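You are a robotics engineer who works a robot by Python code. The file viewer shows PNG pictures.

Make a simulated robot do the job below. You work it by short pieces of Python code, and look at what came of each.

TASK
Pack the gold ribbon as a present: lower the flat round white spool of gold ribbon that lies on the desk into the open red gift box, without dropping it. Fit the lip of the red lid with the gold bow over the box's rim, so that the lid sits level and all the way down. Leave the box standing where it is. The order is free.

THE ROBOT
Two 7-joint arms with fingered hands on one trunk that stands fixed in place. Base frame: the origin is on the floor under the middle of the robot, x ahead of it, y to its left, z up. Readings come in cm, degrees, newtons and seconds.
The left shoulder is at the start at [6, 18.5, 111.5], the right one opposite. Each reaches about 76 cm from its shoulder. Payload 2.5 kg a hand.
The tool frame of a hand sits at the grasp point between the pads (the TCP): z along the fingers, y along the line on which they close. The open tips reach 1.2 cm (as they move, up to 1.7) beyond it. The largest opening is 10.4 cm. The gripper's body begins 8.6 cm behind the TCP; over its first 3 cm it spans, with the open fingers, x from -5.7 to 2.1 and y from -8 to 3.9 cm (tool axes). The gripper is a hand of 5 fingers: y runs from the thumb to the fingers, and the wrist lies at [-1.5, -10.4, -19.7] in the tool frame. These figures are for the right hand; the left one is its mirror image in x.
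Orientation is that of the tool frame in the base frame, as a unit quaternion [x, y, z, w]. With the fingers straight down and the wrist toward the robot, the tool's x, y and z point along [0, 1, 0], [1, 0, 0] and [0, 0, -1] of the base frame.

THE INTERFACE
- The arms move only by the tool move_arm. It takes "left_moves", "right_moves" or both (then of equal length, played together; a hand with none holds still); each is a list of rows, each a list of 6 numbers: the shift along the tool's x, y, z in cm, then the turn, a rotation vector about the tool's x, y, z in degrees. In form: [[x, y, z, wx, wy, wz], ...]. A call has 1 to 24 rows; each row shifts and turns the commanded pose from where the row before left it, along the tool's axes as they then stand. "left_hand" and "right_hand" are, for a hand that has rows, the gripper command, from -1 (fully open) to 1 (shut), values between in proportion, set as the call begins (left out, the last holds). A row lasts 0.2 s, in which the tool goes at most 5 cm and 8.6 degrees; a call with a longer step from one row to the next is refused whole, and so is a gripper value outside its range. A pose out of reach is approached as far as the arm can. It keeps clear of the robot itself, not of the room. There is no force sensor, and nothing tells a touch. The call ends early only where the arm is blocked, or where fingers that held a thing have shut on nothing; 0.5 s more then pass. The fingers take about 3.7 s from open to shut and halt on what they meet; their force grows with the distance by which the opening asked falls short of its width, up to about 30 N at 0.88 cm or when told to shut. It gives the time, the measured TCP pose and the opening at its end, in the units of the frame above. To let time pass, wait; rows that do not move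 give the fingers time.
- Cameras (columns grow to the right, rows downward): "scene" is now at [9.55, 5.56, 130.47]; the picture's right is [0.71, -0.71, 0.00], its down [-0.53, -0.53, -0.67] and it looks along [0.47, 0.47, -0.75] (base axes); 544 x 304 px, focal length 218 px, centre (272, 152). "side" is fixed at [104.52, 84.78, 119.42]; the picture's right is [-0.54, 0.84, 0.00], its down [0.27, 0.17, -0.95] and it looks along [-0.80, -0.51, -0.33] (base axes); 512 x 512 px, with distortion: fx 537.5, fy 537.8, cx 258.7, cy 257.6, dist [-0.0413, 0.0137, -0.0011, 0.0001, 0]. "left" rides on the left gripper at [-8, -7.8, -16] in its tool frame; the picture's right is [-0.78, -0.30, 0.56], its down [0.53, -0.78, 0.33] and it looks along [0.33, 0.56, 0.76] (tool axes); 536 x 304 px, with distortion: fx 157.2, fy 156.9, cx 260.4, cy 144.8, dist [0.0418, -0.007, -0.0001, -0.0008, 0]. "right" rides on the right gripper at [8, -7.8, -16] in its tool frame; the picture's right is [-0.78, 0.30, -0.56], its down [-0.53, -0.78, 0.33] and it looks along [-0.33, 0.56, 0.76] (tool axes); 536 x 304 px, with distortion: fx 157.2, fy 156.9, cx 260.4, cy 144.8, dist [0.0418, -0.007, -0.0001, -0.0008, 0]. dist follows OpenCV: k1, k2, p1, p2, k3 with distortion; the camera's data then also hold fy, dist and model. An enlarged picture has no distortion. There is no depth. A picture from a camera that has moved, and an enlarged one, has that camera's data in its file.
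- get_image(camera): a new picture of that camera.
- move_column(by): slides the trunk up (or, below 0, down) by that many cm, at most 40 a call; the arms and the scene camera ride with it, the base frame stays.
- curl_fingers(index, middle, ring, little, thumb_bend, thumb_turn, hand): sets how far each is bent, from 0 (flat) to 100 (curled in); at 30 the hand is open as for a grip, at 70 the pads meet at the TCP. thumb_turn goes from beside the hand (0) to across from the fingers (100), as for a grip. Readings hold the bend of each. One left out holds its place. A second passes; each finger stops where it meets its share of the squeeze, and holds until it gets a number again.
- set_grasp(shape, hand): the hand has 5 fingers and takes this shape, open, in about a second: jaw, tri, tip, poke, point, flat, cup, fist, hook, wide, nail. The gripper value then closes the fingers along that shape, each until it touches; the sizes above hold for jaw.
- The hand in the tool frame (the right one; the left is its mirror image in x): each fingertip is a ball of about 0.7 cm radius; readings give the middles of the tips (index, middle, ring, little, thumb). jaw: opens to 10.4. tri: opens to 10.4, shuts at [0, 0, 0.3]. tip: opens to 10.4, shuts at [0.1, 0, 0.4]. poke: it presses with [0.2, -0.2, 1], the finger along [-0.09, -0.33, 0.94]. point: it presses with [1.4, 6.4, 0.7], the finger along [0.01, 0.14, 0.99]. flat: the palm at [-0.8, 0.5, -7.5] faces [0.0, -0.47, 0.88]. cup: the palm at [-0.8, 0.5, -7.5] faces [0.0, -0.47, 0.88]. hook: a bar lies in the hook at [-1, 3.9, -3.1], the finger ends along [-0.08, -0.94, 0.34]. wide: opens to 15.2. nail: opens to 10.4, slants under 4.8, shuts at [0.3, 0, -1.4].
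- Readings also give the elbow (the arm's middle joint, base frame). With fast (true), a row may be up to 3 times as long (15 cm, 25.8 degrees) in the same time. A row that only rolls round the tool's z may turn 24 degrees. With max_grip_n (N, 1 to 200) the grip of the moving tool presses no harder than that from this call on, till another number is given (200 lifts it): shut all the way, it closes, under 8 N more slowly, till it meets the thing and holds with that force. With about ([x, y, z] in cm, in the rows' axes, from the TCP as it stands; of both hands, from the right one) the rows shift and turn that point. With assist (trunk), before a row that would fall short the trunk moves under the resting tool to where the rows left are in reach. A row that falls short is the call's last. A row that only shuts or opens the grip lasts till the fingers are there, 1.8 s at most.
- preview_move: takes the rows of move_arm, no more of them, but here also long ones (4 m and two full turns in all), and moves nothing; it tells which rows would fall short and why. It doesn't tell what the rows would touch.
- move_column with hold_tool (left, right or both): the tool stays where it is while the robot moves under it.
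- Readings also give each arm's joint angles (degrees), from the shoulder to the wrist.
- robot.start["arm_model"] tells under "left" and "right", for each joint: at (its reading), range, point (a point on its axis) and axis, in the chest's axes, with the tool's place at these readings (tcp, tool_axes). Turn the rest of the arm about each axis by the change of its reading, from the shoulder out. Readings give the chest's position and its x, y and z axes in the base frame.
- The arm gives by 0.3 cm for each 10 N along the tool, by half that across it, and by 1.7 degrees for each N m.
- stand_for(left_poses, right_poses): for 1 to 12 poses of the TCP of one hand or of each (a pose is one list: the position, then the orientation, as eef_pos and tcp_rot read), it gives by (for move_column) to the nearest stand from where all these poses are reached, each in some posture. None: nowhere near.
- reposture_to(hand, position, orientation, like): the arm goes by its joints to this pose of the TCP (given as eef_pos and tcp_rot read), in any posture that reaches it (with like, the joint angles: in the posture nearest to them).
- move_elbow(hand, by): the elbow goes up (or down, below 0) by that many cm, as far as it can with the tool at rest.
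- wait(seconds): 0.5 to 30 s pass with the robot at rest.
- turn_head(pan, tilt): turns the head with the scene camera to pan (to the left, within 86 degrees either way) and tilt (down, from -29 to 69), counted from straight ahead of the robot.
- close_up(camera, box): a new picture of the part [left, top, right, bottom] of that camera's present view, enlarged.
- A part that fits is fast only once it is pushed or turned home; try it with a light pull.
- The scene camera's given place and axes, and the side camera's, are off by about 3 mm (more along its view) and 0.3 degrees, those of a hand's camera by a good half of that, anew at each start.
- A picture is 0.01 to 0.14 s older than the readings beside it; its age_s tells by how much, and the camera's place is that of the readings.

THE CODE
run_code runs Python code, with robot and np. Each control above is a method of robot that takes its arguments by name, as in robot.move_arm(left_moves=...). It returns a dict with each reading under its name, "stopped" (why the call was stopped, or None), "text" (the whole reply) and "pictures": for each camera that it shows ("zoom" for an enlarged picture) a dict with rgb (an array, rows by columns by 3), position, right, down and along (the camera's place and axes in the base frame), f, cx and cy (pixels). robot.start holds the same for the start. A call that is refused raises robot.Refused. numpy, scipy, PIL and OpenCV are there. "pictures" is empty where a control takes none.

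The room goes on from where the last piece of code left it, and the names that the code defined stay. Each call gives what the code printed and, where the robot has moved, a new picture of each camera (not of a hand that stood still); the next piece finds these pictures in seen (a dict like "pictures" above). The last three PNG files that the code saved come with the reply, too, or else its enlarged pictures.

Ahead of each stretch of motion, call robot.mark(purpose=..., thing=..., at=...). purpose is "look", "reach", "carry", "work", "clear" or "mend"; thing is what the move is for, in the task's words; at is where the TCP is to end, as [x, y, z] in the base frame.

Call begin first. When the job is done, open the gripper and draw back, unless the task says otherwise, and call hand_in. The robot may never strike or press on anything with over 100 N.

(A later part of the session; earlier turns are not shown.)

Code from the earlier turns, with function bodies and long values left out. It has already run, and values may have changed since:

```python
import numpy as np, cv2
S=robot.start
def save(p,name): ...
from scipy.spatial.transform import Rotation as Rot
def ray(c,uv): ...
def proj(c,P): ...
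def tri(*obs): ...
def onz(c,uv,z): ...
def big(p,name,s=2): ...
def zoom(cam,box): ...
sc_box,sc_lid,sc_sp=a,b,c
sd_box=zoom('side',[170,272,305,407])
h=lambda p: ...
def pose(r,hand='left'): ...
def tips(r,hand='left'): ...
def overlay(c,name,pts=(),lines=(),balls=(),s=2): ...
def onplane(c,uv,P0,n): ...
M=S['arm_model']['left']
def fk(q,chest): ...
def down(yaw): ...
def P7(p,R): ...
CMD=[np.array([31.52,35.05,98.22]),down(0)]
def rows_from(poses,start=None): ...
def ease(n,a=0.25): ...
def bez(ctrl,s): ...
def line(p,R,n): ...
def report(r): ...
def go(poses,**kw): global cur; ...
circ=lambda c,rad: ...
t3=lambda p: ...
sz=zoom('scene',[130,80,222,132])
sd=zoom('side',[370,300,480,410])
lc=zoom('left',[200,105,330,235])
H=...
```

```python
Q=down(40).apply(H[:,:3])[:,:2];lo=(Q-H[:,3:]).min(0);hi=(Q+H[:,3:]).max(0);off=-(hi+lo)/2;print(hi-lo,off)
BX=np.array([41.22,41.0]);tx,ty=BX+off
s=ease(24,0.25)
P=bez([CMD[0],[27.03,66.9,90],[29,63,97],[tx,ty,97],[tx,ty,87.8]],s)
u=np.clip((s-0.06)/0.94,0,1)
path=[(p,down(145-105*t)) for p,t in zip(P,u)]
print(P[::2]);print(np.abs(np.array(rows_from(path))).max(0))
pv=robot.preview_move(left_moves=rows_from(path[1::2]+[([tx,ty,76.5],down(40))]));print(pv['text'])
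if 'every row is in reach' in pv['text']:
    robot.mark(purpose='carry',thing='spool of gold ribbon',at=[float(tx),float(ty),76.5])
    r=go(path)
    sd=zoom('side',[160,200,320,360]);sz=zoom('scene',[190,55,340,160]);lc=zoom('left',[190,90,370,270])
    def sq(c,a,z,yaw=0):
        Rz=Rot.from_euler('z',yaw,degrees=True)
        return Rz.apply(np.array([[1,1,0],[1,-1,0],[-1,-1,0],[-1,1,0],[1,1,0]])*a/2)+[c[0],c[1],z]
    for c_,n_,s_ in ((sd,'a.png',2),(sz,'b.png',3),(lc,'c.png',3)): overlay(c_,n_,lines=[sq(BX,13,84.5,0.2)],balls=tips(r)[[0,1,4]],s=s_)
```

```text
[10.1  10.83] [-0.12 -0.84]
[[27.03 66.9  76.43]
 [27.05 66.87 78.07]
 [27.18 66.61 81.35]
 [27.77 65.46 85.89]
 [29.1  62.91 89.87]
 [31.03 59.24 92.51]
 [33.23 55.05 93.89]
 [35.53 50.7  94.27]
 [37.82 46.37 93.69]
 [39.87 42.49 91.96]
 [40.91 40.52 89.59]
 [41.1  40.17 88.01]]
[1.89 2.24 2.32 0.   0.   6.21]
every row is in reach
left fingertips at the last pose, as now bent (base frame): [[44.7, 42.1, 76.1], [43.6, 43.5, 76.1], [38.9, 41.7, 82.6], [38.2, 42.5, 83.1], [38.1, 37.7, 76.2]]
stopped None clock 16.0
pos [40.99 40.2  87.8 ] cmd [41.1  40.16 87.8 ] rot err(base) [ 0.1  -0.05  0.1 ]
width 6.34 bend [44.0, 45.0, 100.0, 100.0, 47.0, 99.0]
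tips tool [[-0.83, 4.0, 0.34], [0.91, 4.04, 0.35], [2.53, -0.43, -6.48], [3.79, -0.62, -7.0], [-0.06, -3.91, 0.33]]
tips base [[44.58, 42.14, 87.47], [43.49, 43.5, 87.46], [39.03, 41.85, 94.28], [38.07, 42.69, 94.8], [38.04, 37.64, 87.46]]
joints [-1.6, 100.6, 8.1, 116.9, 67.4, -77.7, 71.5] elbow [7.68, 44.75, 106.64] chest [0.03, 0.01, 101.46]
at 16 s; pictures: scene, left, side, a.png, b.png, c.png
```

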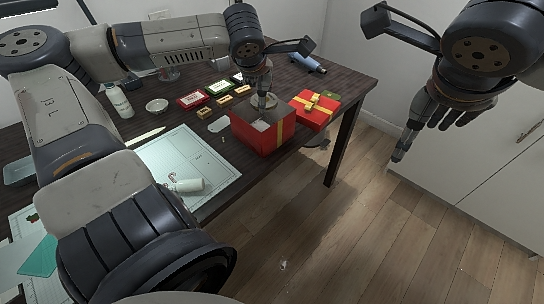

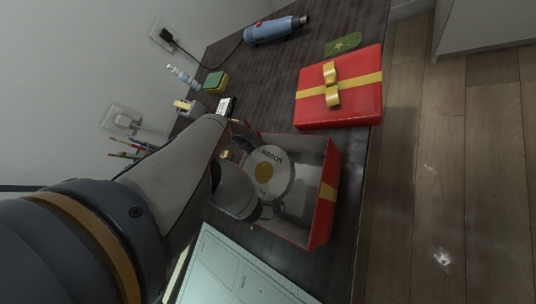

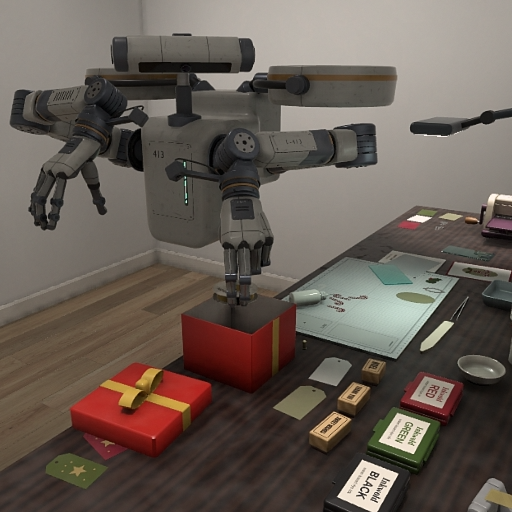

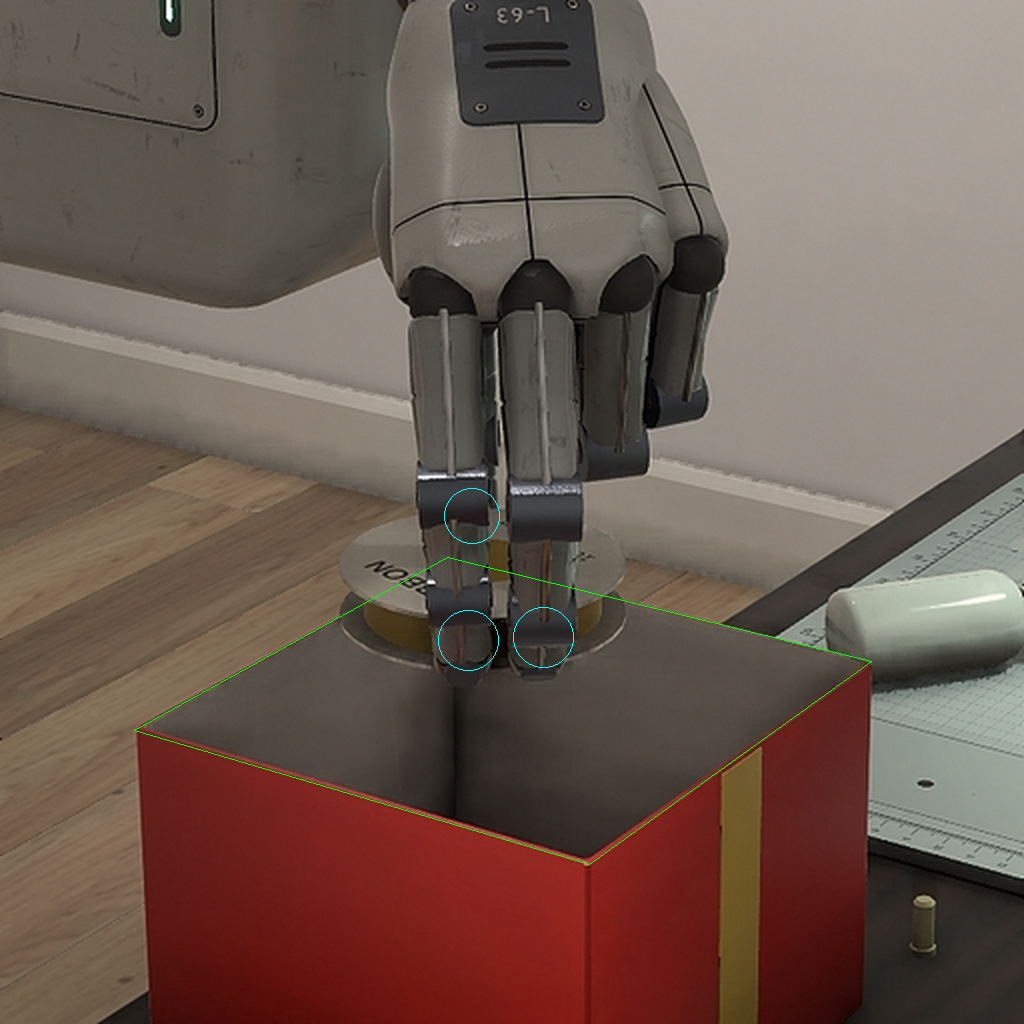

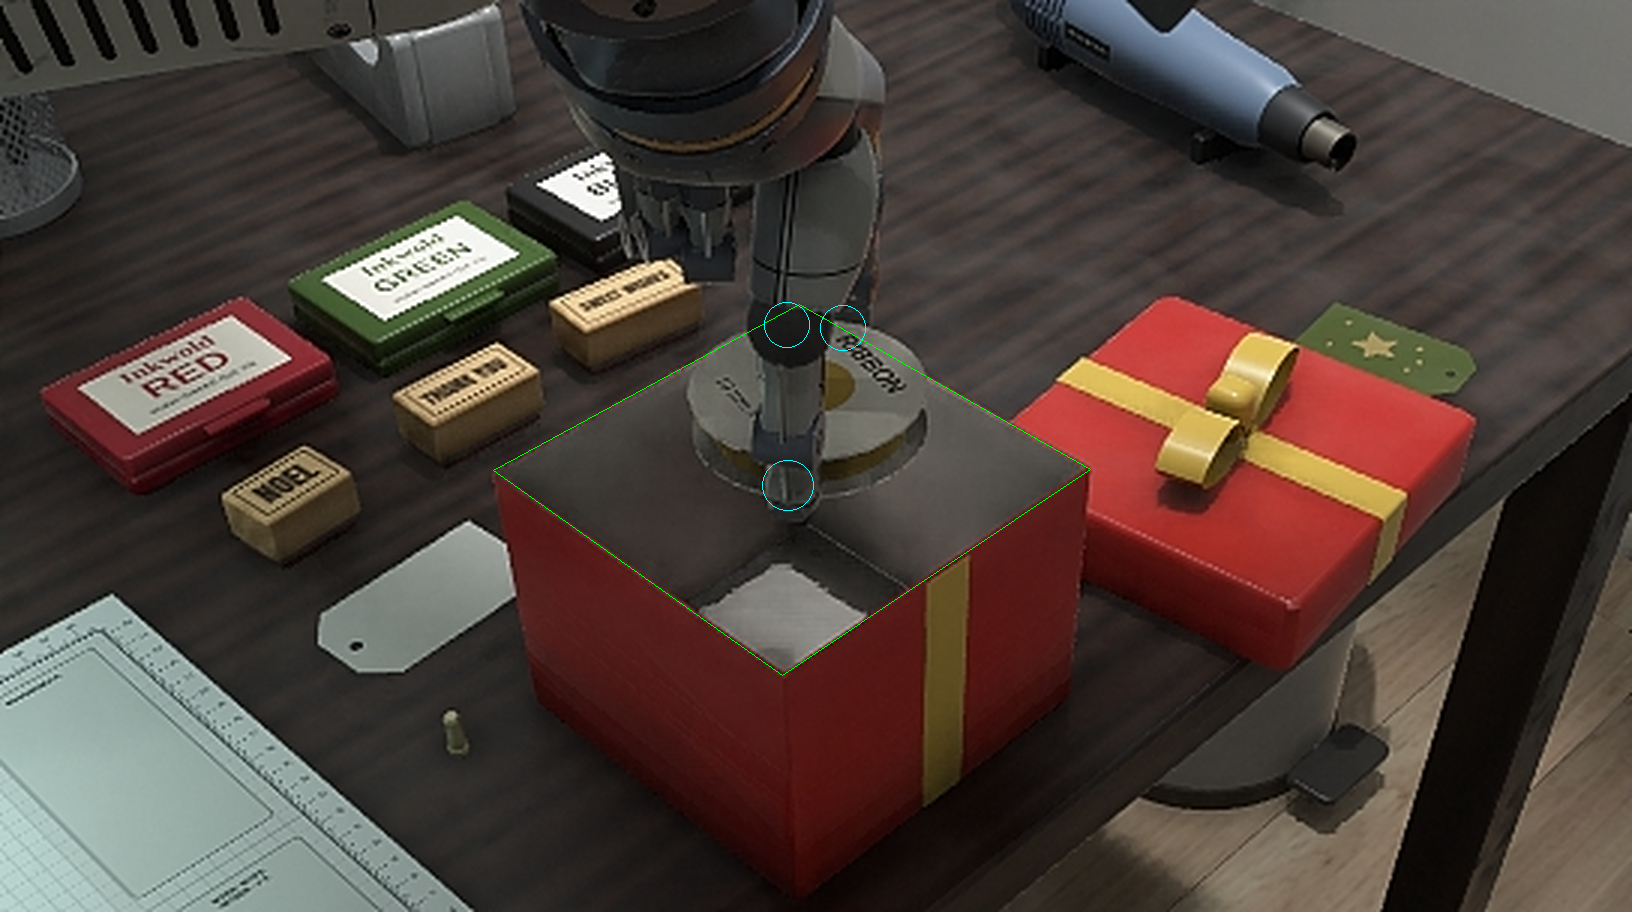

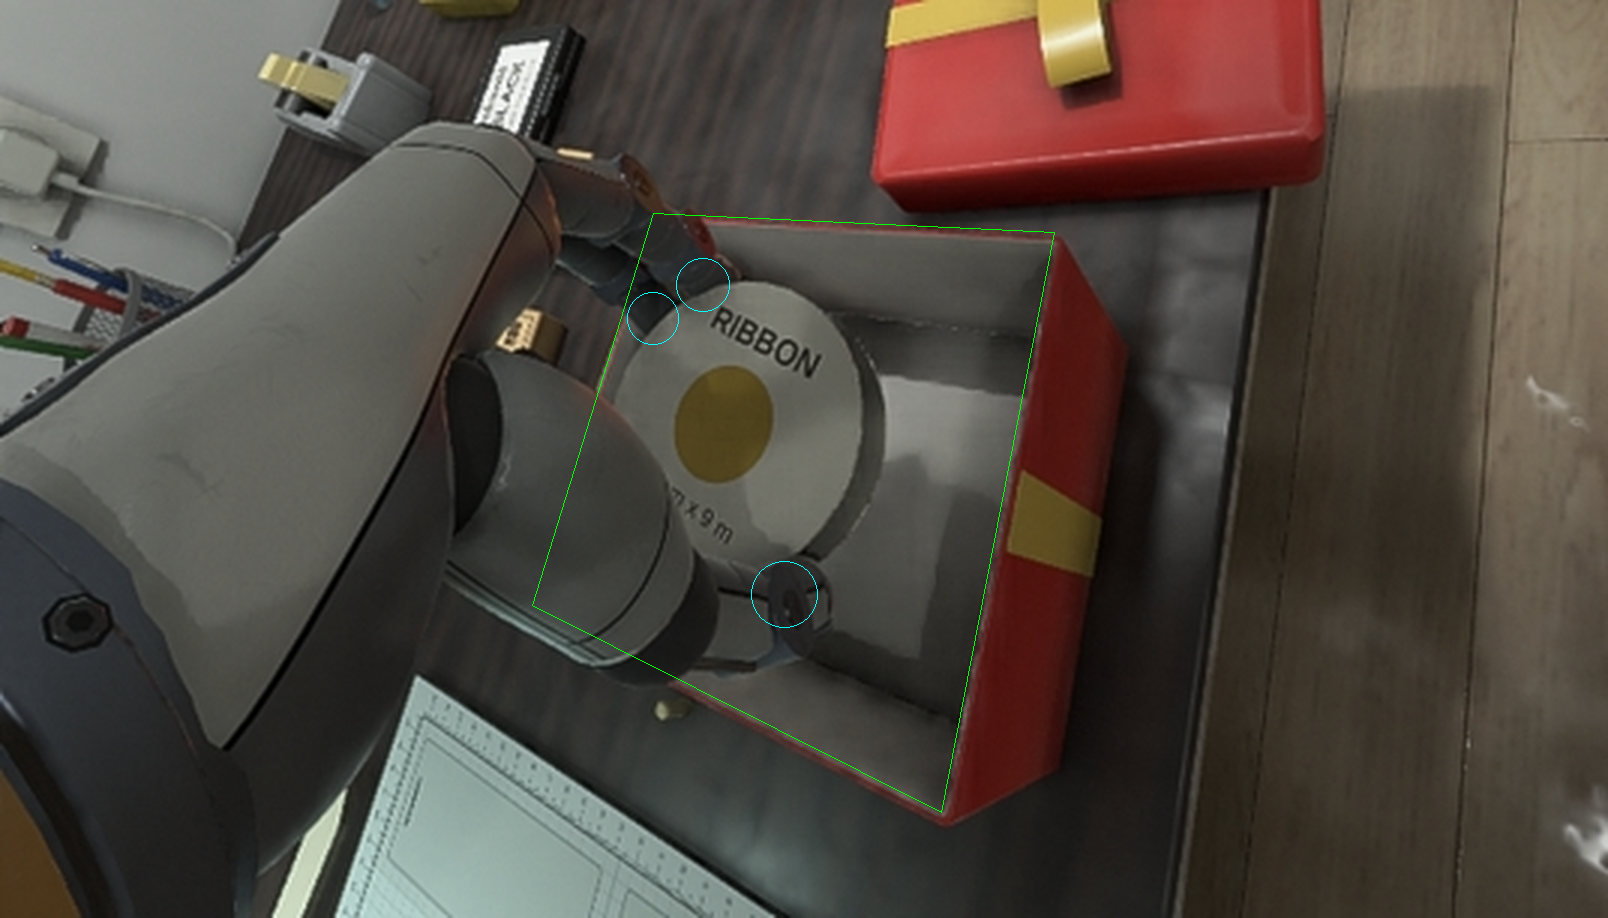

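```python
lc_box=lc;r_hover=r
lc_lid=zoom('left',[280,30,400,140]);overlay(lc_lid,'a.png',lines=[sq([59.89,37.63],13.9,77.9,6.8),sq([59.89,37.63],13.9,75.0,6.8)],s=3)
o,d=ray(sc_box,h((543,228)))
top=onz(sc_box,h((535,50)),84.5);print('inner top corner',top)
t=((top-o)[:2]@d[:2])/(d[:2]@d[:2]);print('inner floor corner',o+t*d)
print('outer',onz(sc_box,h((534,44)),84.5))
print('white tag',tri((sc_sp,h((880,491))),(S['pictures']['side'],(338,362))))
for p,top in [((622,922),[47.67,47.5]),((108,735),[47.75,34.55]),((945,644),[34.72,47.47])]:
    o,d=ray(sd_box,h(p));t=((np.array(top)-o[:2])@d[:2])/(d[:2]@d[:2]);print('outer bottom',o+t*d)
```

```text
inner top corner [47.42 47.23 84.5 ]
inner floor corner [47.47 47.18 75.36]
outer [47.63 47.51 84.5 ]
white tag (array([31.99, 54.14, 74.64]), [0.07, 0.07])
outer bottom [47.7  47.46 74.88]
outer bottom [47.73 34.58 74.93]
outer bottom [34.72 47.47 74.8 ]
at 16 s; pictures: a.png
```

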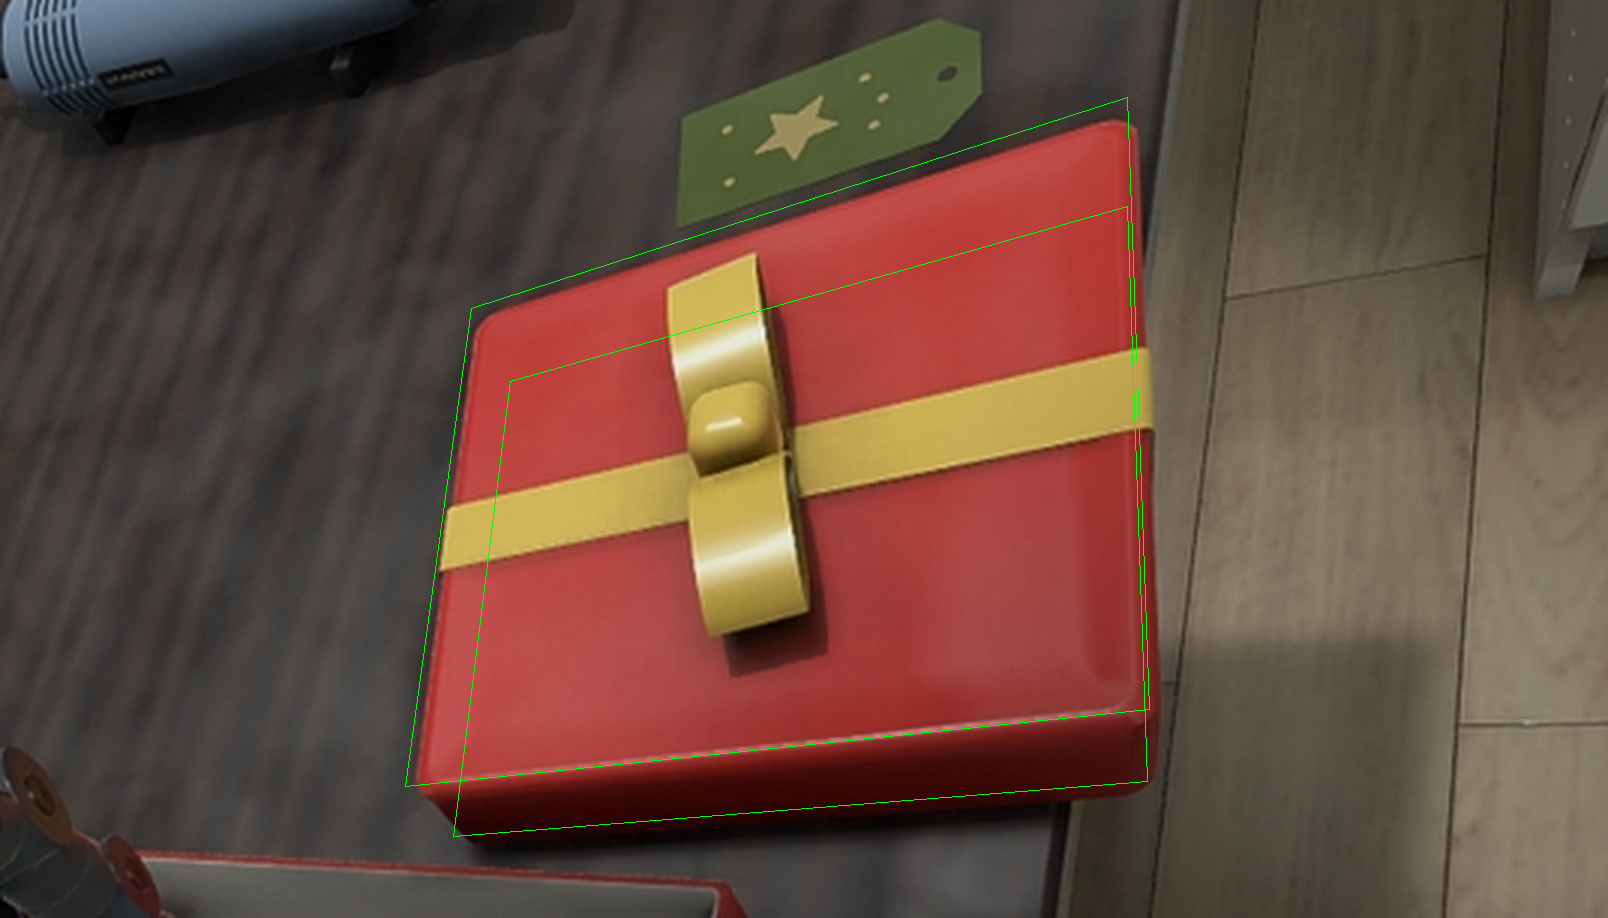

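```python
r=go(line([tx,ty,76.6],down(40),11))
sd=zoom('side',[160,245,320,405]);sz=zoom('scene',[200,70,330,165]);lc=zoom('left',[170,50,400,304])
for c_,n_,s_ in ((sd,'a.png',2),(sz,'b.png',2),(lc,'c.png',3)): overlay(c_,n_,lines=[sq(BX,13,84.5,0.2)],s=s_)
```

```text
stopped None clock 18.5
pos [41.11 40.18 76.76] cmd [41.1  40.16 76.6 ] rot err(base) [ 0.16 -0.2   0.1 ]
width 6.34 bend [44.0, 45.0, 100.0, 100.0, 47.0, 99.0]
tips tool [[-0.83, 4.0, 0.34], [0.91, 4.04, 0.35], [2.53, -0.43, -6.48], [3.79, -0.62, -7.0], [-0.06, -3.91, 0.33]]
tips base [[44.71, 42.12, 76.44], [43.62, 43.48, 76.43], [39.13, 41.82, 83.24], [38.17, 42.66, 83.76], [38.16, 37.62, 76.41]]
joints [-24.2, 99.7, 7.2, 117.2, 50.4, -62.6, 86.3] elbow [9.59, 45.11, 105.21] chest [0.04, 0.01, 101.46]
at 19 s; pictures: scene, left, side, a.png, b.png, c.png
```

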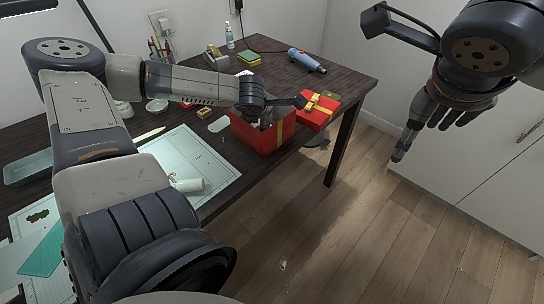

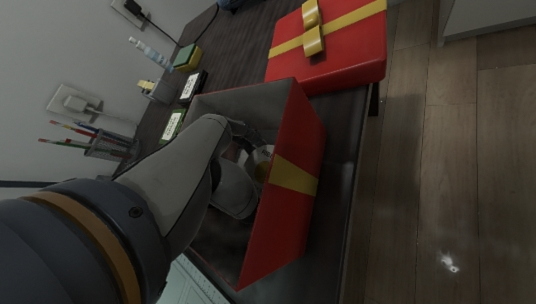

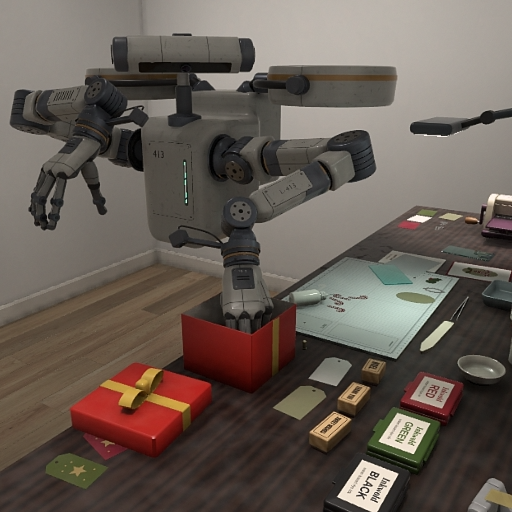

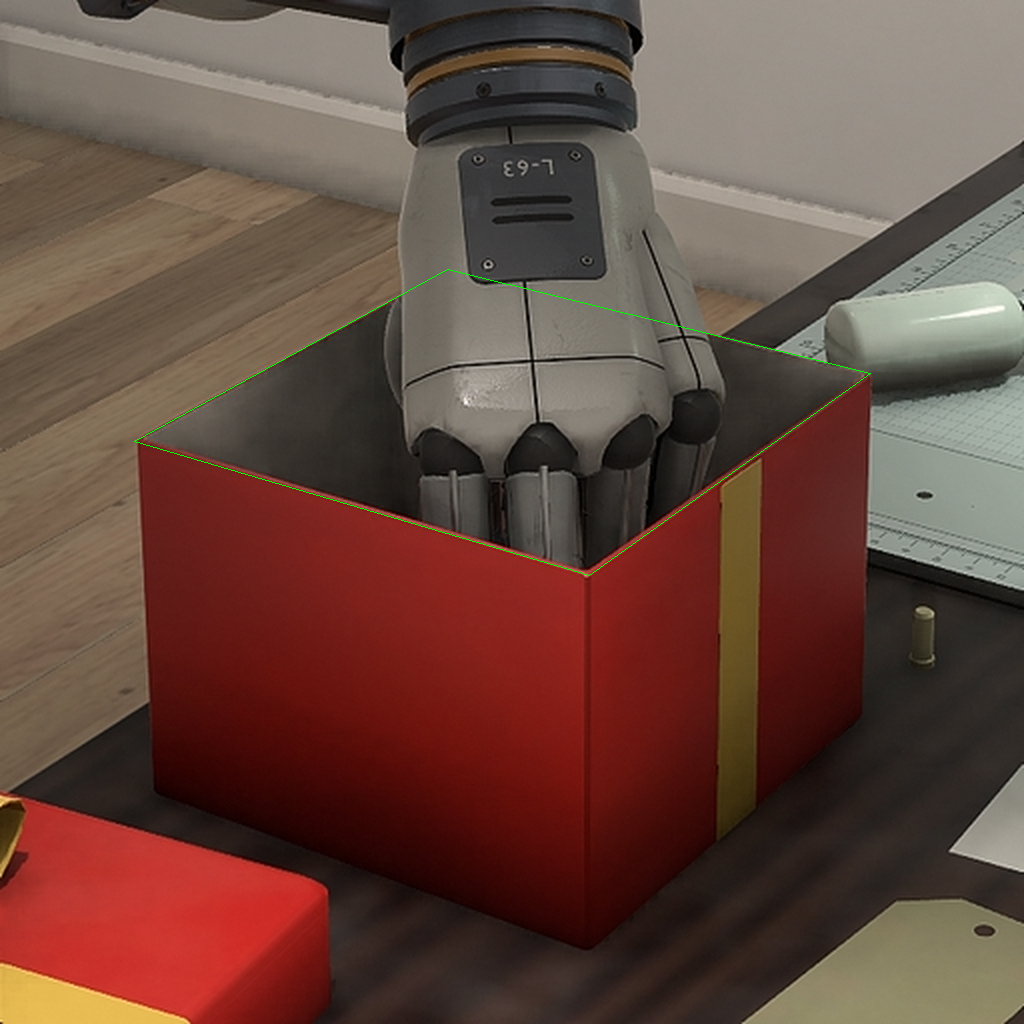

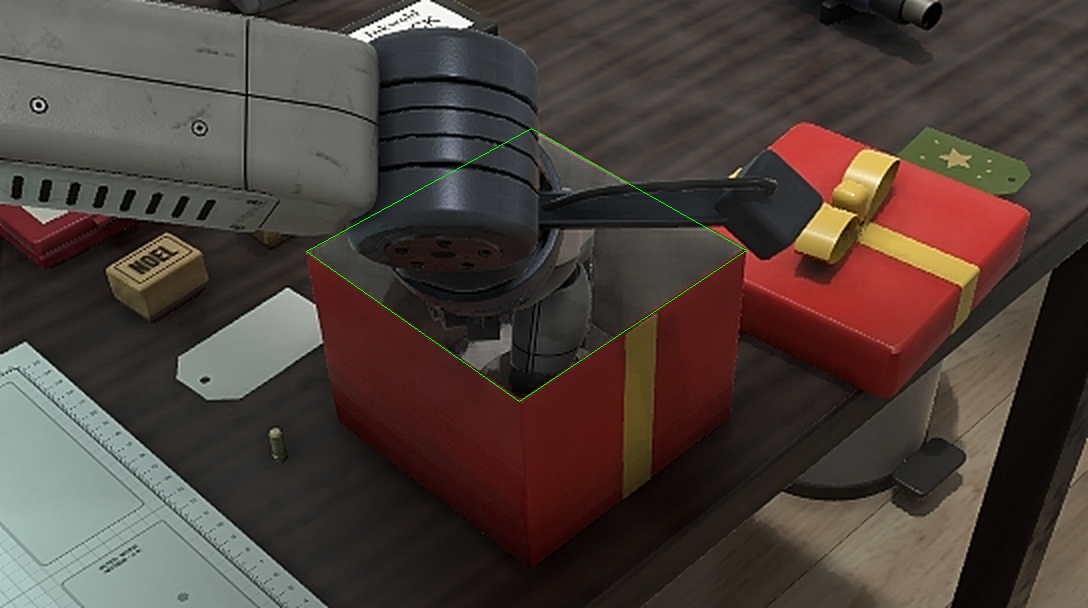

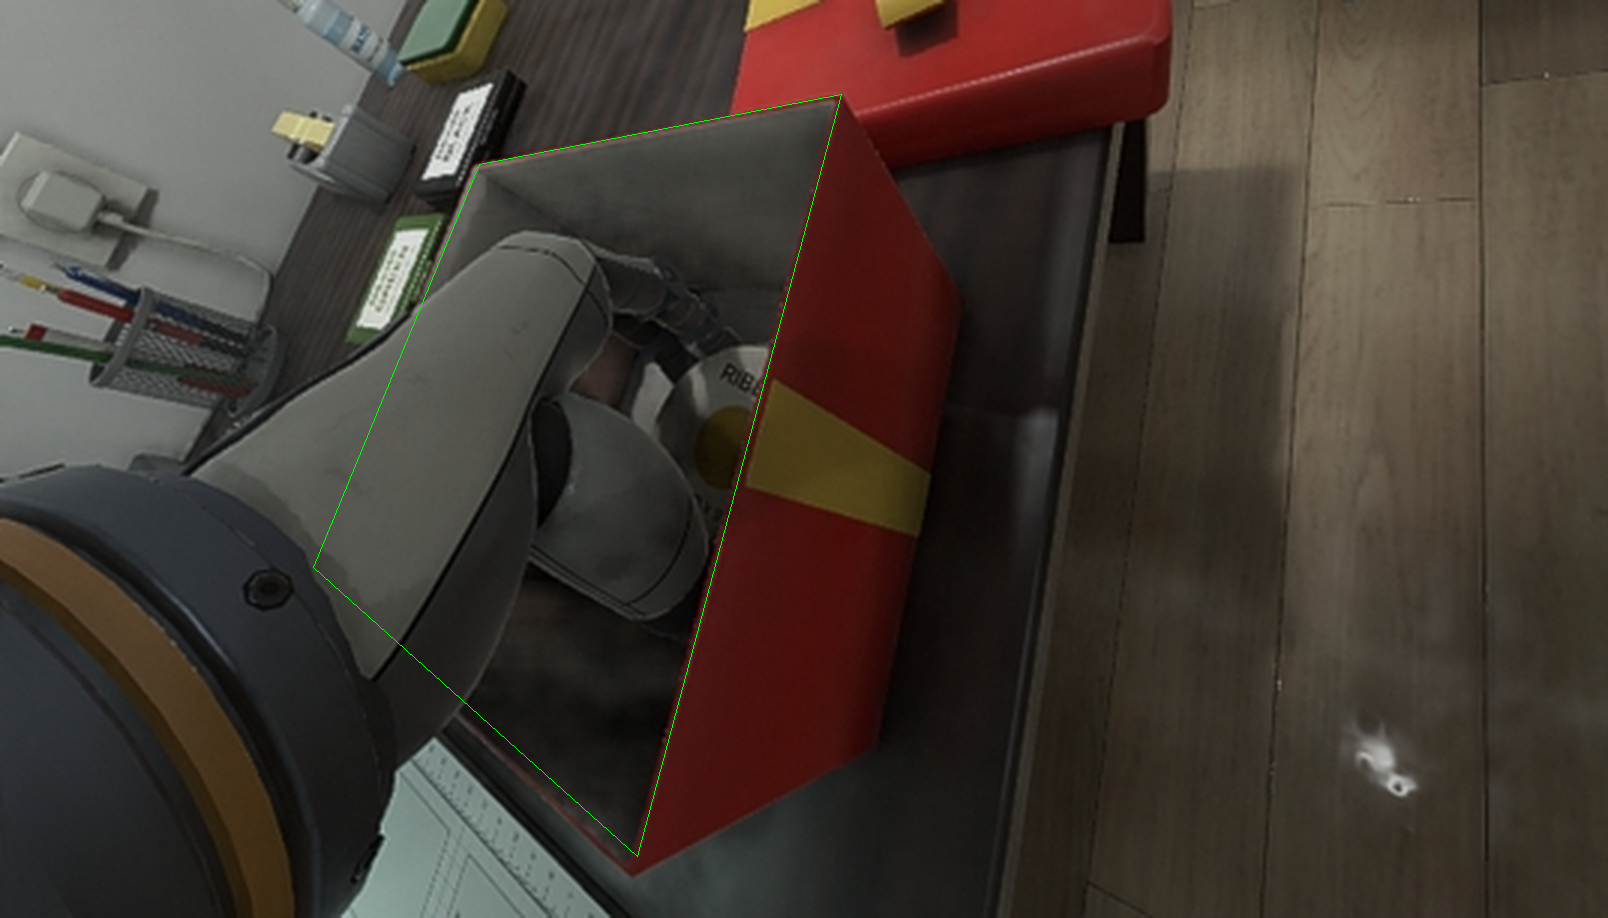

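```python
robot.mark(purpose='clear',thing='spool of gold ribbon',at=[float(tx),float(ty),88.5])
r=go([(CMD[0],CMD[1])],left_hand=-0.58)
if r['left_width']>7.7:
    r=go(line([tx,ty,88.5],down(40),8))
sz=zoom('scene',[200,70,330,165]);lc=zoom('left',[190,90,370,270])
for c_,n_,s_ in ((sz,'b.png',2),(lc,'c.png',3)): overlay(c_,n_,lines=[sq(BX,13,84.5,0.2),circ([tx,ty,76.7],3.52)],s=s_)
```

```text
stopped None clock 19.8
pos [41.1  40.19 76.78] cmd [41.1  40.16 76.6 ] rot err(base) [ 0.16 -0.2   0.1 ]
width 8.25 bend [38.0, 38.0, 96.0, 97.0, 39.0, 98.0]
tips tool [[-0.88, 4.8, 0.38], [0.96, 4.78, 0.45], [2.45, -0.6, -5.71], [3.6, -0.82, -6.36], [0.03, -4.83, 0.4]]
tips base [[45.34, 42.61, 76.42], [44.14, 44.0, 76.35], [39.04, 41.66, 82.49], [38.13, 42.4, 83.14], [37.39, 37.1, 76.36]]
joints [-24.2, 99.7, 7.2, 117.2, 50.5, -62.7, 86.2] elbow [9.59, 45.11, 105.21] chest [0.03, 0.01, 101.46]
stopped None clock 21.8
pos [41.19 40.16 88.5 ] cmd [41.1  40.16 88.5 ] rot err(base) [ 0.21 -0.1   0.1 ]
width 8.25 bend [38.0, 38.0, 95.0, 96.0, 39.0, 98.0]
tips tool [[-0.88, 4.8, 0.38], [0.96, 4.78, 0.45], [2.43, -0.7, -5.57], [3.58, -0.85, -6.27], [0.03, -4.83, 0.4]]
tips base [[45.43, 42.58, 88.14], [44.23, 43.97, 88.07], [39.08, 41.55, 94.07], [38.22, 42.33, 94.77], [37.48, 37.07, 88.08]]
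joints [-2.2, 101.7, 9.5, 116.2, 68.7, -77.8, 71.1] elbow [8.45, 44.99, 107.07] chest [0.03, 0.01, 101.46]
at 22 s; pictures: scene, left, side, b.png, c.png
```

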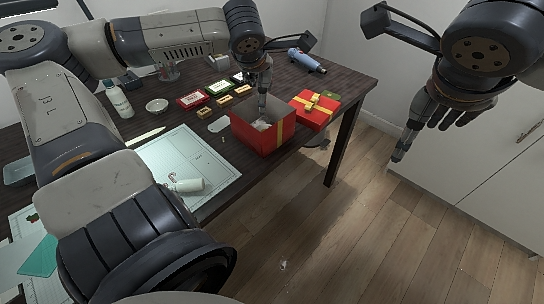

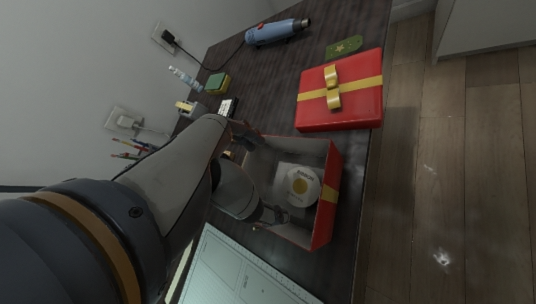

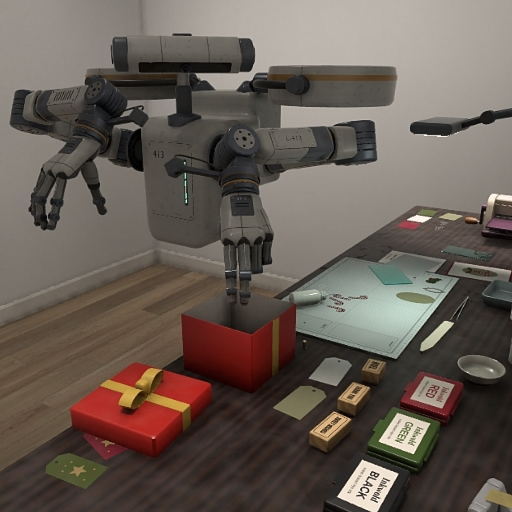

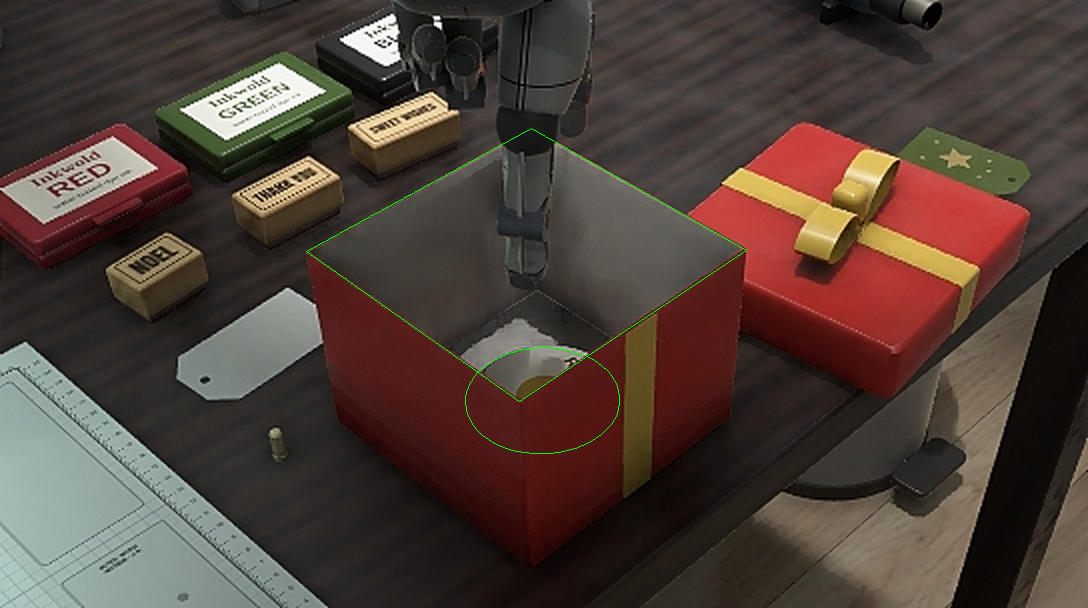

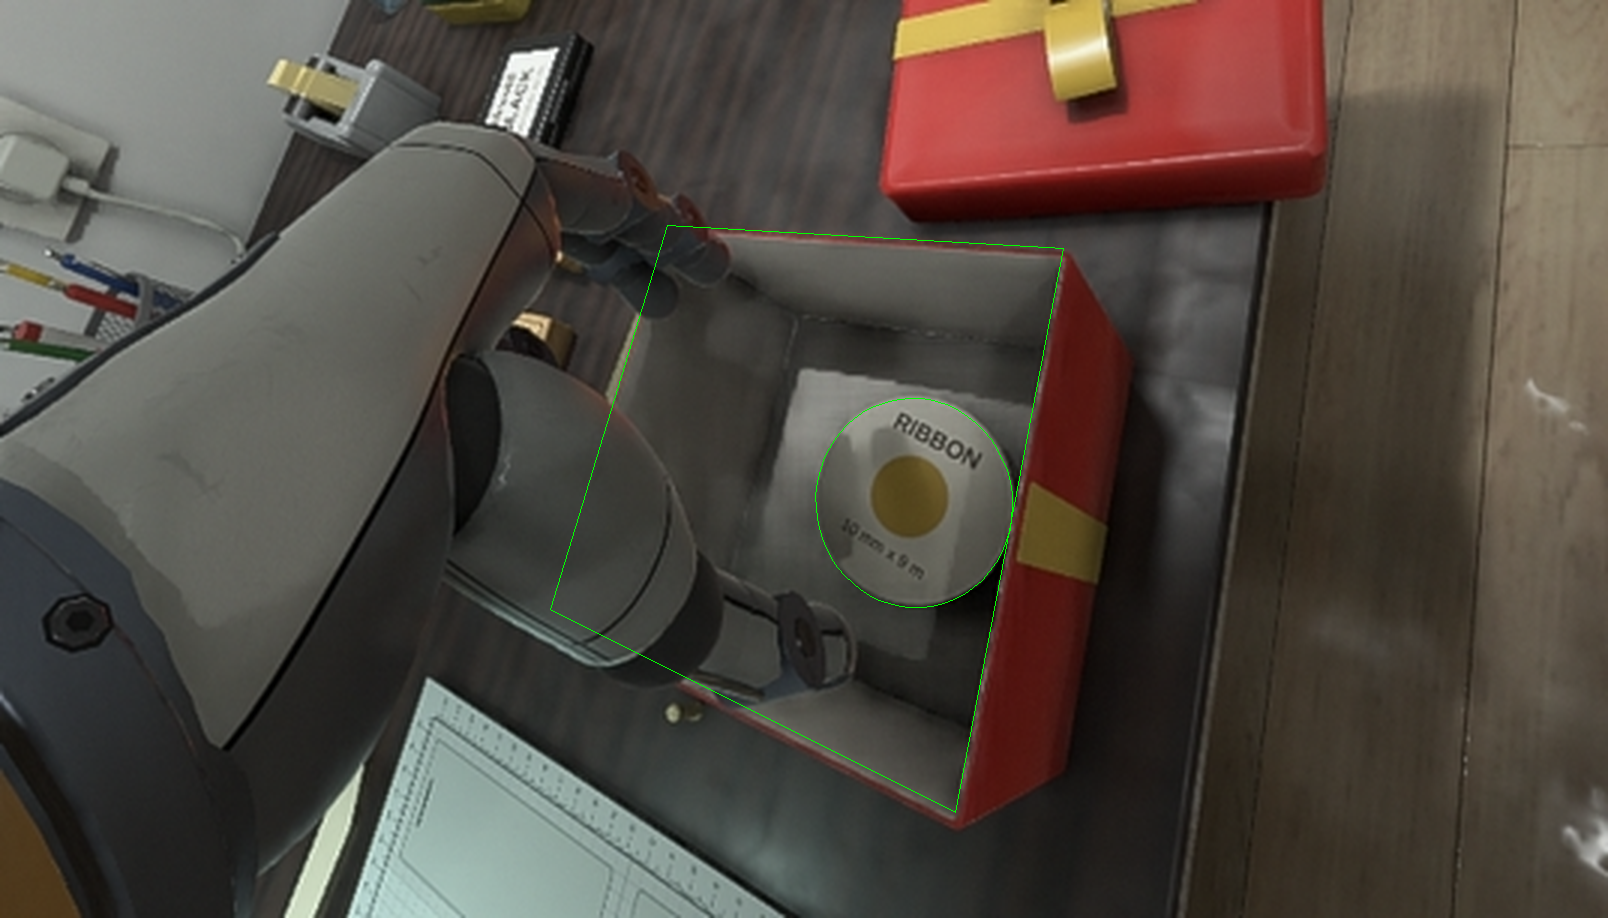

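```python
LD=np.array([59.89,37.63]);lyaw=6.8
gx,gy=LD-0.5*down(lyaw).apply([1,0,0])[:2]
s=ease(13,0.3)
P=bez([CMD[0],[gx-2,gy,89.5],[gx,gy,89],[gx,gy,79.2]],s)
u=np.clip(s/0.8,0,1)
path=[(p,down(40+(lyaw-40)*t)) for p,t in zip(P,u)]
print(P);print(np.abs(np.array(rows_from(path))).max(0))
pv=robot.preview_move(left_moves=rows_from(path+[([gx,gy,75],down(lyaw)),([gx,gy,87],down(lyaw)),([41.2,40.5,87],down(0)),([41.2,40.5,81],down(0))]));print(pv['text'])
if 'every row is in reach' in pv['text']:
    robot.mark(purpose='reach',thing='red lid with the gold bow',at=[float(gx),float(gy),75.2])
    r=robot.set_grasp(shape='wide',hand='left');report(r)
    r=go(path)
    sd=zoom('side',[55,290,235,470]);sz=zoom('scene',[255,70,375,145]);lc=zoom('left',[190,90,370,270])
    for c_,n_,s_ in ((sd,'a.png',2),(sz,'b.png',3),(lc,'c.png',3)): overlay(c_,n_,lines=[sq(LD,13.9,77.9,lyaw)],balls=tips(r),s=s_)
```

```text
[[41.46 40.1  88.52]
 [42.54 39.9  88.58]
 [44.33 39.59 88.68]
 [46.84 39.15 88.79]
 [49.65 38.66 88.86]
 [52.45 38.2  88.79]
 [55.24 37.75 88.43]
 [57.81 37.38 87.31]
 [59.35 37.18 84.99]
 [59.83 37.14 82.48]
 [59.93 37.13 80.66]
 [59.95 37.13 79.56]
 [59.95 37.13 79.2 ]]
[1.84 2.43 2.5  0.   0.   4.56]
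left hand would fall short: row 16 (row 16: the arm would meet the robot's body; short by 3.4 cm and 1.0 degrees; another posture of the arm reaches the last pose; with assist the robot looks for a place from which the rows are in reach)
left fingertips at the last pose, as now bent (base frame): [[46.0, 39.7, 80.6], [46.0, 41.5, 80.6], [40.5, 43.1, 86.6], [40.4, 44.2, 87.2], [36.3, 40.6, 80.7]]
at 22 s; pictures: scene, side
```

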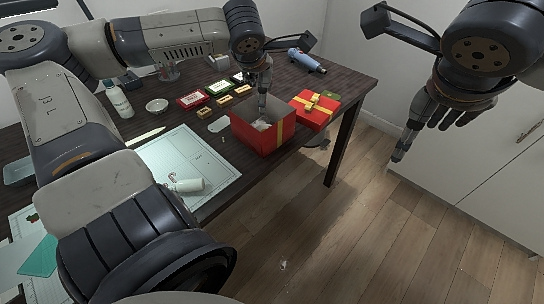

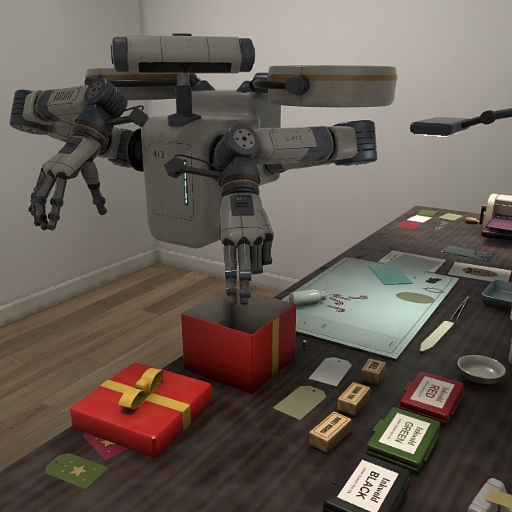

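```python
def pvw(poses):
    t=robot.preview_move(left_moves=rows_from(poses))['text'];return t.split('\n')[0]
pre=path[2::3]+[([gx,gy,75],down(lyaw))]
print('direct',pvw([([41.2,40.5,87],down(0)),([41.2,40.5,81],down(0))]))
for z in (85.5,86,87,88):
    print(z,pvw(pre+[([gx,gy,z],down(lyaw)),([41.2,40.5,z],down(0)),([41.2,40.5,81],down(0))]))
for x in (50,46,45,44):
    print(x,pvw(pre+[([gx,gy,87],down(lyaw)),([x,40,87],down(2))]))
from scipy.optimize import least_squares
rng=np.array(M['range'])
def ik(p,R,ez,chest,q0):
    def f(q):
        t,Q,pts=fk(q,chest)
        return np.r_[t-p,20*(Q*R.inv()).as_rotvec(),0.3*(pts[3][2]-ez)]
    s_=least_squares(f,q0,bounds=(rng[:,0],rng[:,1]));return s_.x,s_.cost,fk(s_.x,chest)[2][3]
for cz in (101.5,106.5):
  for ez in (-10,-6,-3,0,3,6,9,12):
    print(cz,ez,ik(np.array([41.2,40.5,87]),down(0),cz+ez,np.array([0,0,cz]),np.array(r['left_joint angles'])))
```

```text
direct every row is in reach
85.5 left hand would fall short: row 7 (row 7: the arm would meet the robot's body; short by 4.1 cm and 1.0 degrees; another posture of the arm reaches the last pose; with assist the robot looks for a place from which the rows are in reach)
86 left hand would fall short: row 7 (row 7: the arm would meet the robot's body; short by 4.4 cm and 2.0 degrees; another posture of the arm reaches the last pose; with assist the robot looks for a place from which the rows are in reach)
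87 left hand would fall short: row 7 (row 7: the arm would meet the robot's body; short by 3.4 cm and 1.0 degrees; another posture of the arm reaches the last pose; with assist the robot looks for a place from which the rows are in reach)
88 left hand would fall short: row 7 (row 7: the arm would meet the robot's body; short by 4.1 cm and 1.0 degrees; another posture of the arm reaches the last pose; with assist the robot looks for a place from which the rows are in reach)
50 every row is in reach
46 every row is in reach
45 every row is in reach
44 left hand would fall short: row 7 (row 7: the arm would meet the robot's body; short by 0.9 cm and 0.0 degrees; another posture of the arm reaches the last pose; with assist the robot looks for a place from which the rows are in reach)
101.5 -10 (array([  9.95,  65.55,  22.58, 107.62,  67.4 , -90.47,   7.12]), np.float64(1.996669176644385e-27), array([ 9.63, 43.4 , 91.5 ]))
101.5 -6 (array([ -3.72,  75.45,  27.16, 107.62,  74.94, -79.84,  10.75]), np.float64(4.019295718229461e-24), array([ 7.39, 44.86, 95.5 ]))
101.5 -3 (array([-24.78,  81.59,  42.19, 107.62,  79.82, -72.44,  12.45]), np.float64(6.157544815960247e-23), array([ 6.25, 45.41, 98.5 ]))
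101.5 0 (array([-66.  ,  84.64,  78.84, 107.53,  83.58, -66.77,  13.36]), np.float64(0.015840289808823422), array([  5.63,  45.57, 100.92]))
101.5 3 (array([ 47.06,  98.68, -40.94, 107.62,  89.22, -58.2 ,  13.95]), np.float64(6.098927241439717e-20), array([  5.  ,  45.39, 104.5 ]))
101.5 6 (array([ 27.77, 104.44, -27.29, 107.62,  94.33, -51.1 ,  13.68]), np.float64(1.88284970126365e-23), array([  4.85,  44.88, 107.5 ]))
101.5 9 (array([ 17.85, 110.83, -23.23, 107.62, 100.26, -43.88,  12.43]), np.float64(2.1995923454388094e-28), array([  5.03,  44.02, 110.5 ]))
101.5 12 (array([ 10.82, 117.68, -22.53, 107.62, 107.83, -36.42,   9.54]), np.float64(1.120787070350668e-22), array([  5.59,  42.77, 113.5 ]))
106.5 -10 (array([ -5.66,  66.74,  25.47, 108.74,  67.24, -77.83,   7.89]), np.float64(3.47715752813724e-25), array([ 6.82, 43.65, 96.5 ]))
106.5 -6 (array([-20.22,  75.43,  31.86, 108.74,  73.14, -68.26,  11.49]), np.float64(2.43547031259952e-28), array([  5.6,  44.9, 100.5]))
106.5 -3 (array([-41.95,  80.84,  47.94, 108.74,  77.16, -61.33,  13.52]), np.float64(4.833070731818637e-28), array([  5.1 ,  45.39, 103.5 ]))
106.5 0 (array([-66.  ,  83.18,  68.78, 108.57,  79.54, -57.45,  14.51]), np.float64(0.06816016249641846), array([  5.06,  45.53, 105.29]))
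106.5 3 (array([ 42.85,  99.18, -47.84, 108.73,  85.21, -47.51,  16.15]), np.float64(1.2034393712399305e-27), array([  5.05,  45.39, 109.5 ]))
106.5 6 (array([ 21.22, 104.58, -31.86, 108.74,  89.76, -40.36,  16.6 ]), np.float64(1.0684604936171792e-20), array([  5.49,  44.9 , 112.5 ]))
106.5 9 (array([  9.67, 110.94, -26.3 , 108.74,  95.33, -32.88,  16.04]), np.float64(4.0723963701388815e-28), array([  6.29,  44.03, 115.5 ]))
106.5 12 (array([  1.5 , 118.05, -24.78, 108.74, 103.26, -24.85,  13.33]), np.float64(5.478961457472549e-29), array([  7.5 ,  42.72, 118.5 ]))
at 22 s; pictures: scene, side
```

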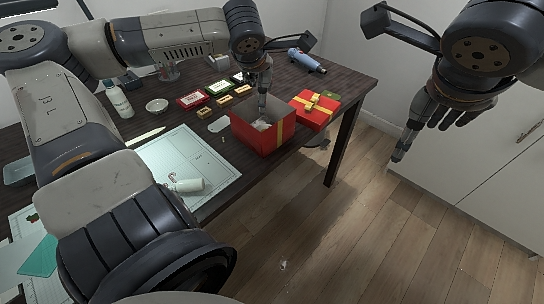

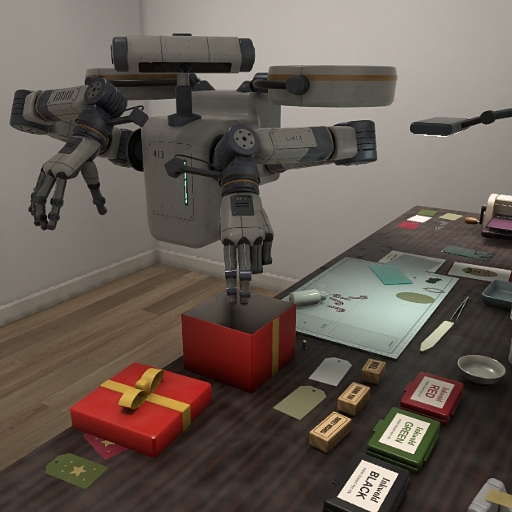

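```python
q0=np.array(r['left_joint angles']);ch=np.array(r['chest position'])
print('fk check',fk(q0,ch)[0])
for zt in (87,89,91):
  for ez in (94,97,100):
    q1,c,e=ik(np.array([gx,gy,zt]),down(lyaw),ez,ch,np.array([40,55,0,60,70,-80,20.]))
    L=[fk(q0+(q1-q0)*t,ch) for t in np.linspace(0,1,7)]
    print(zt,ez,q1,round(c,3),e);print('   ',[tuple(np.round(l[0],1).tolist()) for l in L],[round(float(np.degrees(np.arccos(-l[1].apply([0,0,1])[2]))),1) for l in L])
for via in ([52,45,87,20],[50,42,87,30],[50,39,92,3],[50,46,87,3]):
    print(via,pvw(pre+[([gx,gy,87],down(lyaw)),(via[:3],down(via[3])),([41.2,40.5,87],down(0)),([41.2,40.5,81],down(0))]))
```

```text
fk check [41.15 40.25 88.53]
87 94 [ 65.34  36.46 -16.87  61.51  35.68 -85.77   1.22] 0.0 [26.88 34.09 94.  ]
    [(41.2, 40.2, 88.5), (43.0, 45.1, 89.4), (44.8, 48.1, 88.5), (47.6, 48.7, 86.7), (51.3, 46.8, 85.2), (55.7, 42.7, 85.1), (59.9, 37.1, 87.0)] [0.3, 4.7, 7.1, 7.9, 7.4, 5.0, 0.0]
87 97 [ 72.49  46.21 -40.91  61.51  53.54 -77.67   9.51] 0.0 [25.21 37.1  97.  ]
    [(41.2, 40.2, 88.5), (42.4, 44.4, 88.1), (44.3, 46.5, 86.5), (47.3, 46.4, 84.6), (51.2, 44.3, 83.6), (55.7, 41.0, 84.2), (59.9, 37.1, 87.0)] [0.3, 4.1, 7.5, 9.6, 9.5, 6.5, 0.0]
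87 100 [ 82.55  51.41 -63.04  61.51  66.65 -70.11  14.03] 0.0 [ 24.23  38.5  100.  ]
code21:8: RuntimeWarning: invalid value encountered in arccos
  print(zt,ez,q1,round(c,3),e);print('   ',[tuple(np.round(l[0],1).tolist()) for l in L],[round(float(np.degrees(np.arccos(-l[1].apply([0,0,1])[2]))),1) for l in L])
    [(41.2, 40.2, 88.5), (42.1, 43.8, 87.1), (44.0, 45.1, 84.8), (47.1, 44.3, 82.8), (51.2, 42.1, 82.1), (55.7, 39.4, 83.3), (59.9, 37.1, 87.0)] [0.3, 5.3, 10.1, 12.9, 12.6, 8.4, nan]
89 94 [ 67.09  27.83  -1.54  60.22  20.65 -91.94  -6.93] 0.0 [28.83 31.07 94.  ]
    [(41.2, 40.2, 88.5), (43.4, 45.8, 90.8), (45.2, 49.7, 90.7), (47.7, 50.9, 89.0), (51.4, 49.0, 87.3), (55.8, 44.1, 87.1), (59.9, 37.1, 89.0)] [0.3, 6.7, 9.6, 9.7, 8.0, 5.1, nan]
89 97 [ 72.83  42.86 -33.14  60.22  47.93 -82.71   6.54] 0.0 [26.14 36.08 97.  ]
    [(41.2, 40.2, 88.5), (42.6, 44.8, 88.8), (44.5, 47.2, 87.5), (47.4, 47.3, 85.9), (51.4, 45.2, 85.1), (55.8, 41.5, 86.0), (59.9, 37.1, 89.0)] [0.3, 4.2, 7.2, 9.0, 8.9, 6.1, nan]
89 100 [ 82.17  49.42 -56.24  60.22  63.02 -74.84  12.05] 0.0 [ 24.83  37.94 100.  ]
    [(41.2, 40.2, 88.5), (42.2, 44.1, 87.7), (44.1, 45.7, 85.7), (47.2, 45.1, 84.0), (51.4, 42.8, 83.5), (55.8, 39.9, 85.0), (59.9, 37.1, 89.0)] [0.3, 4.9, 9.4, 12.1, 11.9, 8.0, nan]
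91 94 [ 70.25  22.28   7.77  59.58   9.99 -95.14 -12.54] 0.05 [30.12 29.   94.92]
    [(41.2, 40.2, 88.5), (43.7, 46.4, 91.9), (45.3, 50.9, 92.4), (47.6, 52.6, 90.9), (51.3, 50.6, 89.1), (55.8, 45.1, 88.7), (59.9, 37.1, 90.9)] [0.3, 8.6, 12.4, 12.2, 9.6, 5.7, 0.3]
91 97 [ 73.38  37.97 -23.05  58.49  39.4  -88.14   2.21] 0.0 [27.42 34.5  97.  ]
    [(41.2, 40.2, 88.5), (42.8, 45.3, 89.6), (44.7, 48.2, 88.8), (47.6, 48.6, 87.4), (51.6, 46.5, 86.7), (56.0, 42.4, 87.8), (59.9, 37.1, 91.0)] [0.3, 4.7, 7.4, 8.7, 8.4, 5.8, 0.0]
91 100 [ 81.87  46.69 -48.57  58.49  58.19 -79.76   9.58] 0.0 [ 25.63  37.13 100.  ]
    [(41.2, 40.2, 88.5), (42.3, 44.5, 88.2), (44.2, 46.4, 86.7), (47.4, 46.0, 85.2), (51.6, 43.7, 85.0), (56.0, 40.4, 86.8), (59.9, 37.1, 91.0)] [0.3, 4.6, 8.7, 11.3, 11.2, 7.6, 0.0]
[52, 45, 87, 20] left hand would fall short: row 8 (row 8: the arm would meet the robot's body; short by 4.9 cm and 9.0 degrees; another posture of the arm reaches the last pose; with assist the robot looks for a place from which the rows are in reach)
[50, 42, 87, 30] left hand would fall short: row 8 (row 8: the arm would meet the robot's body; short by 0.6 cm and 2.0 degrees; another posture of the arm reaches the last pose; with assist the robot looks for a place from which the rows are in reach)
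[50, 39, 92, 3] left hand would fall short: row 8 (row 8: the arm would meet the robot's body; short by 0.6 cm and 0.0 degrees; another posture of the arm reaches the last pose; with assist the robot looks for a place from which the rows are in reach)
[50, 46, 87, 3] left hand would fall short: row 8 (row 8: the arm would meet the robot's body; short by 0.8 cm and 0.0 degrees; another posture of the arm reaches the last pose; with assist the robot looks for a place from which the rows are in reach)
at 22 s; pictures: scene, side
```

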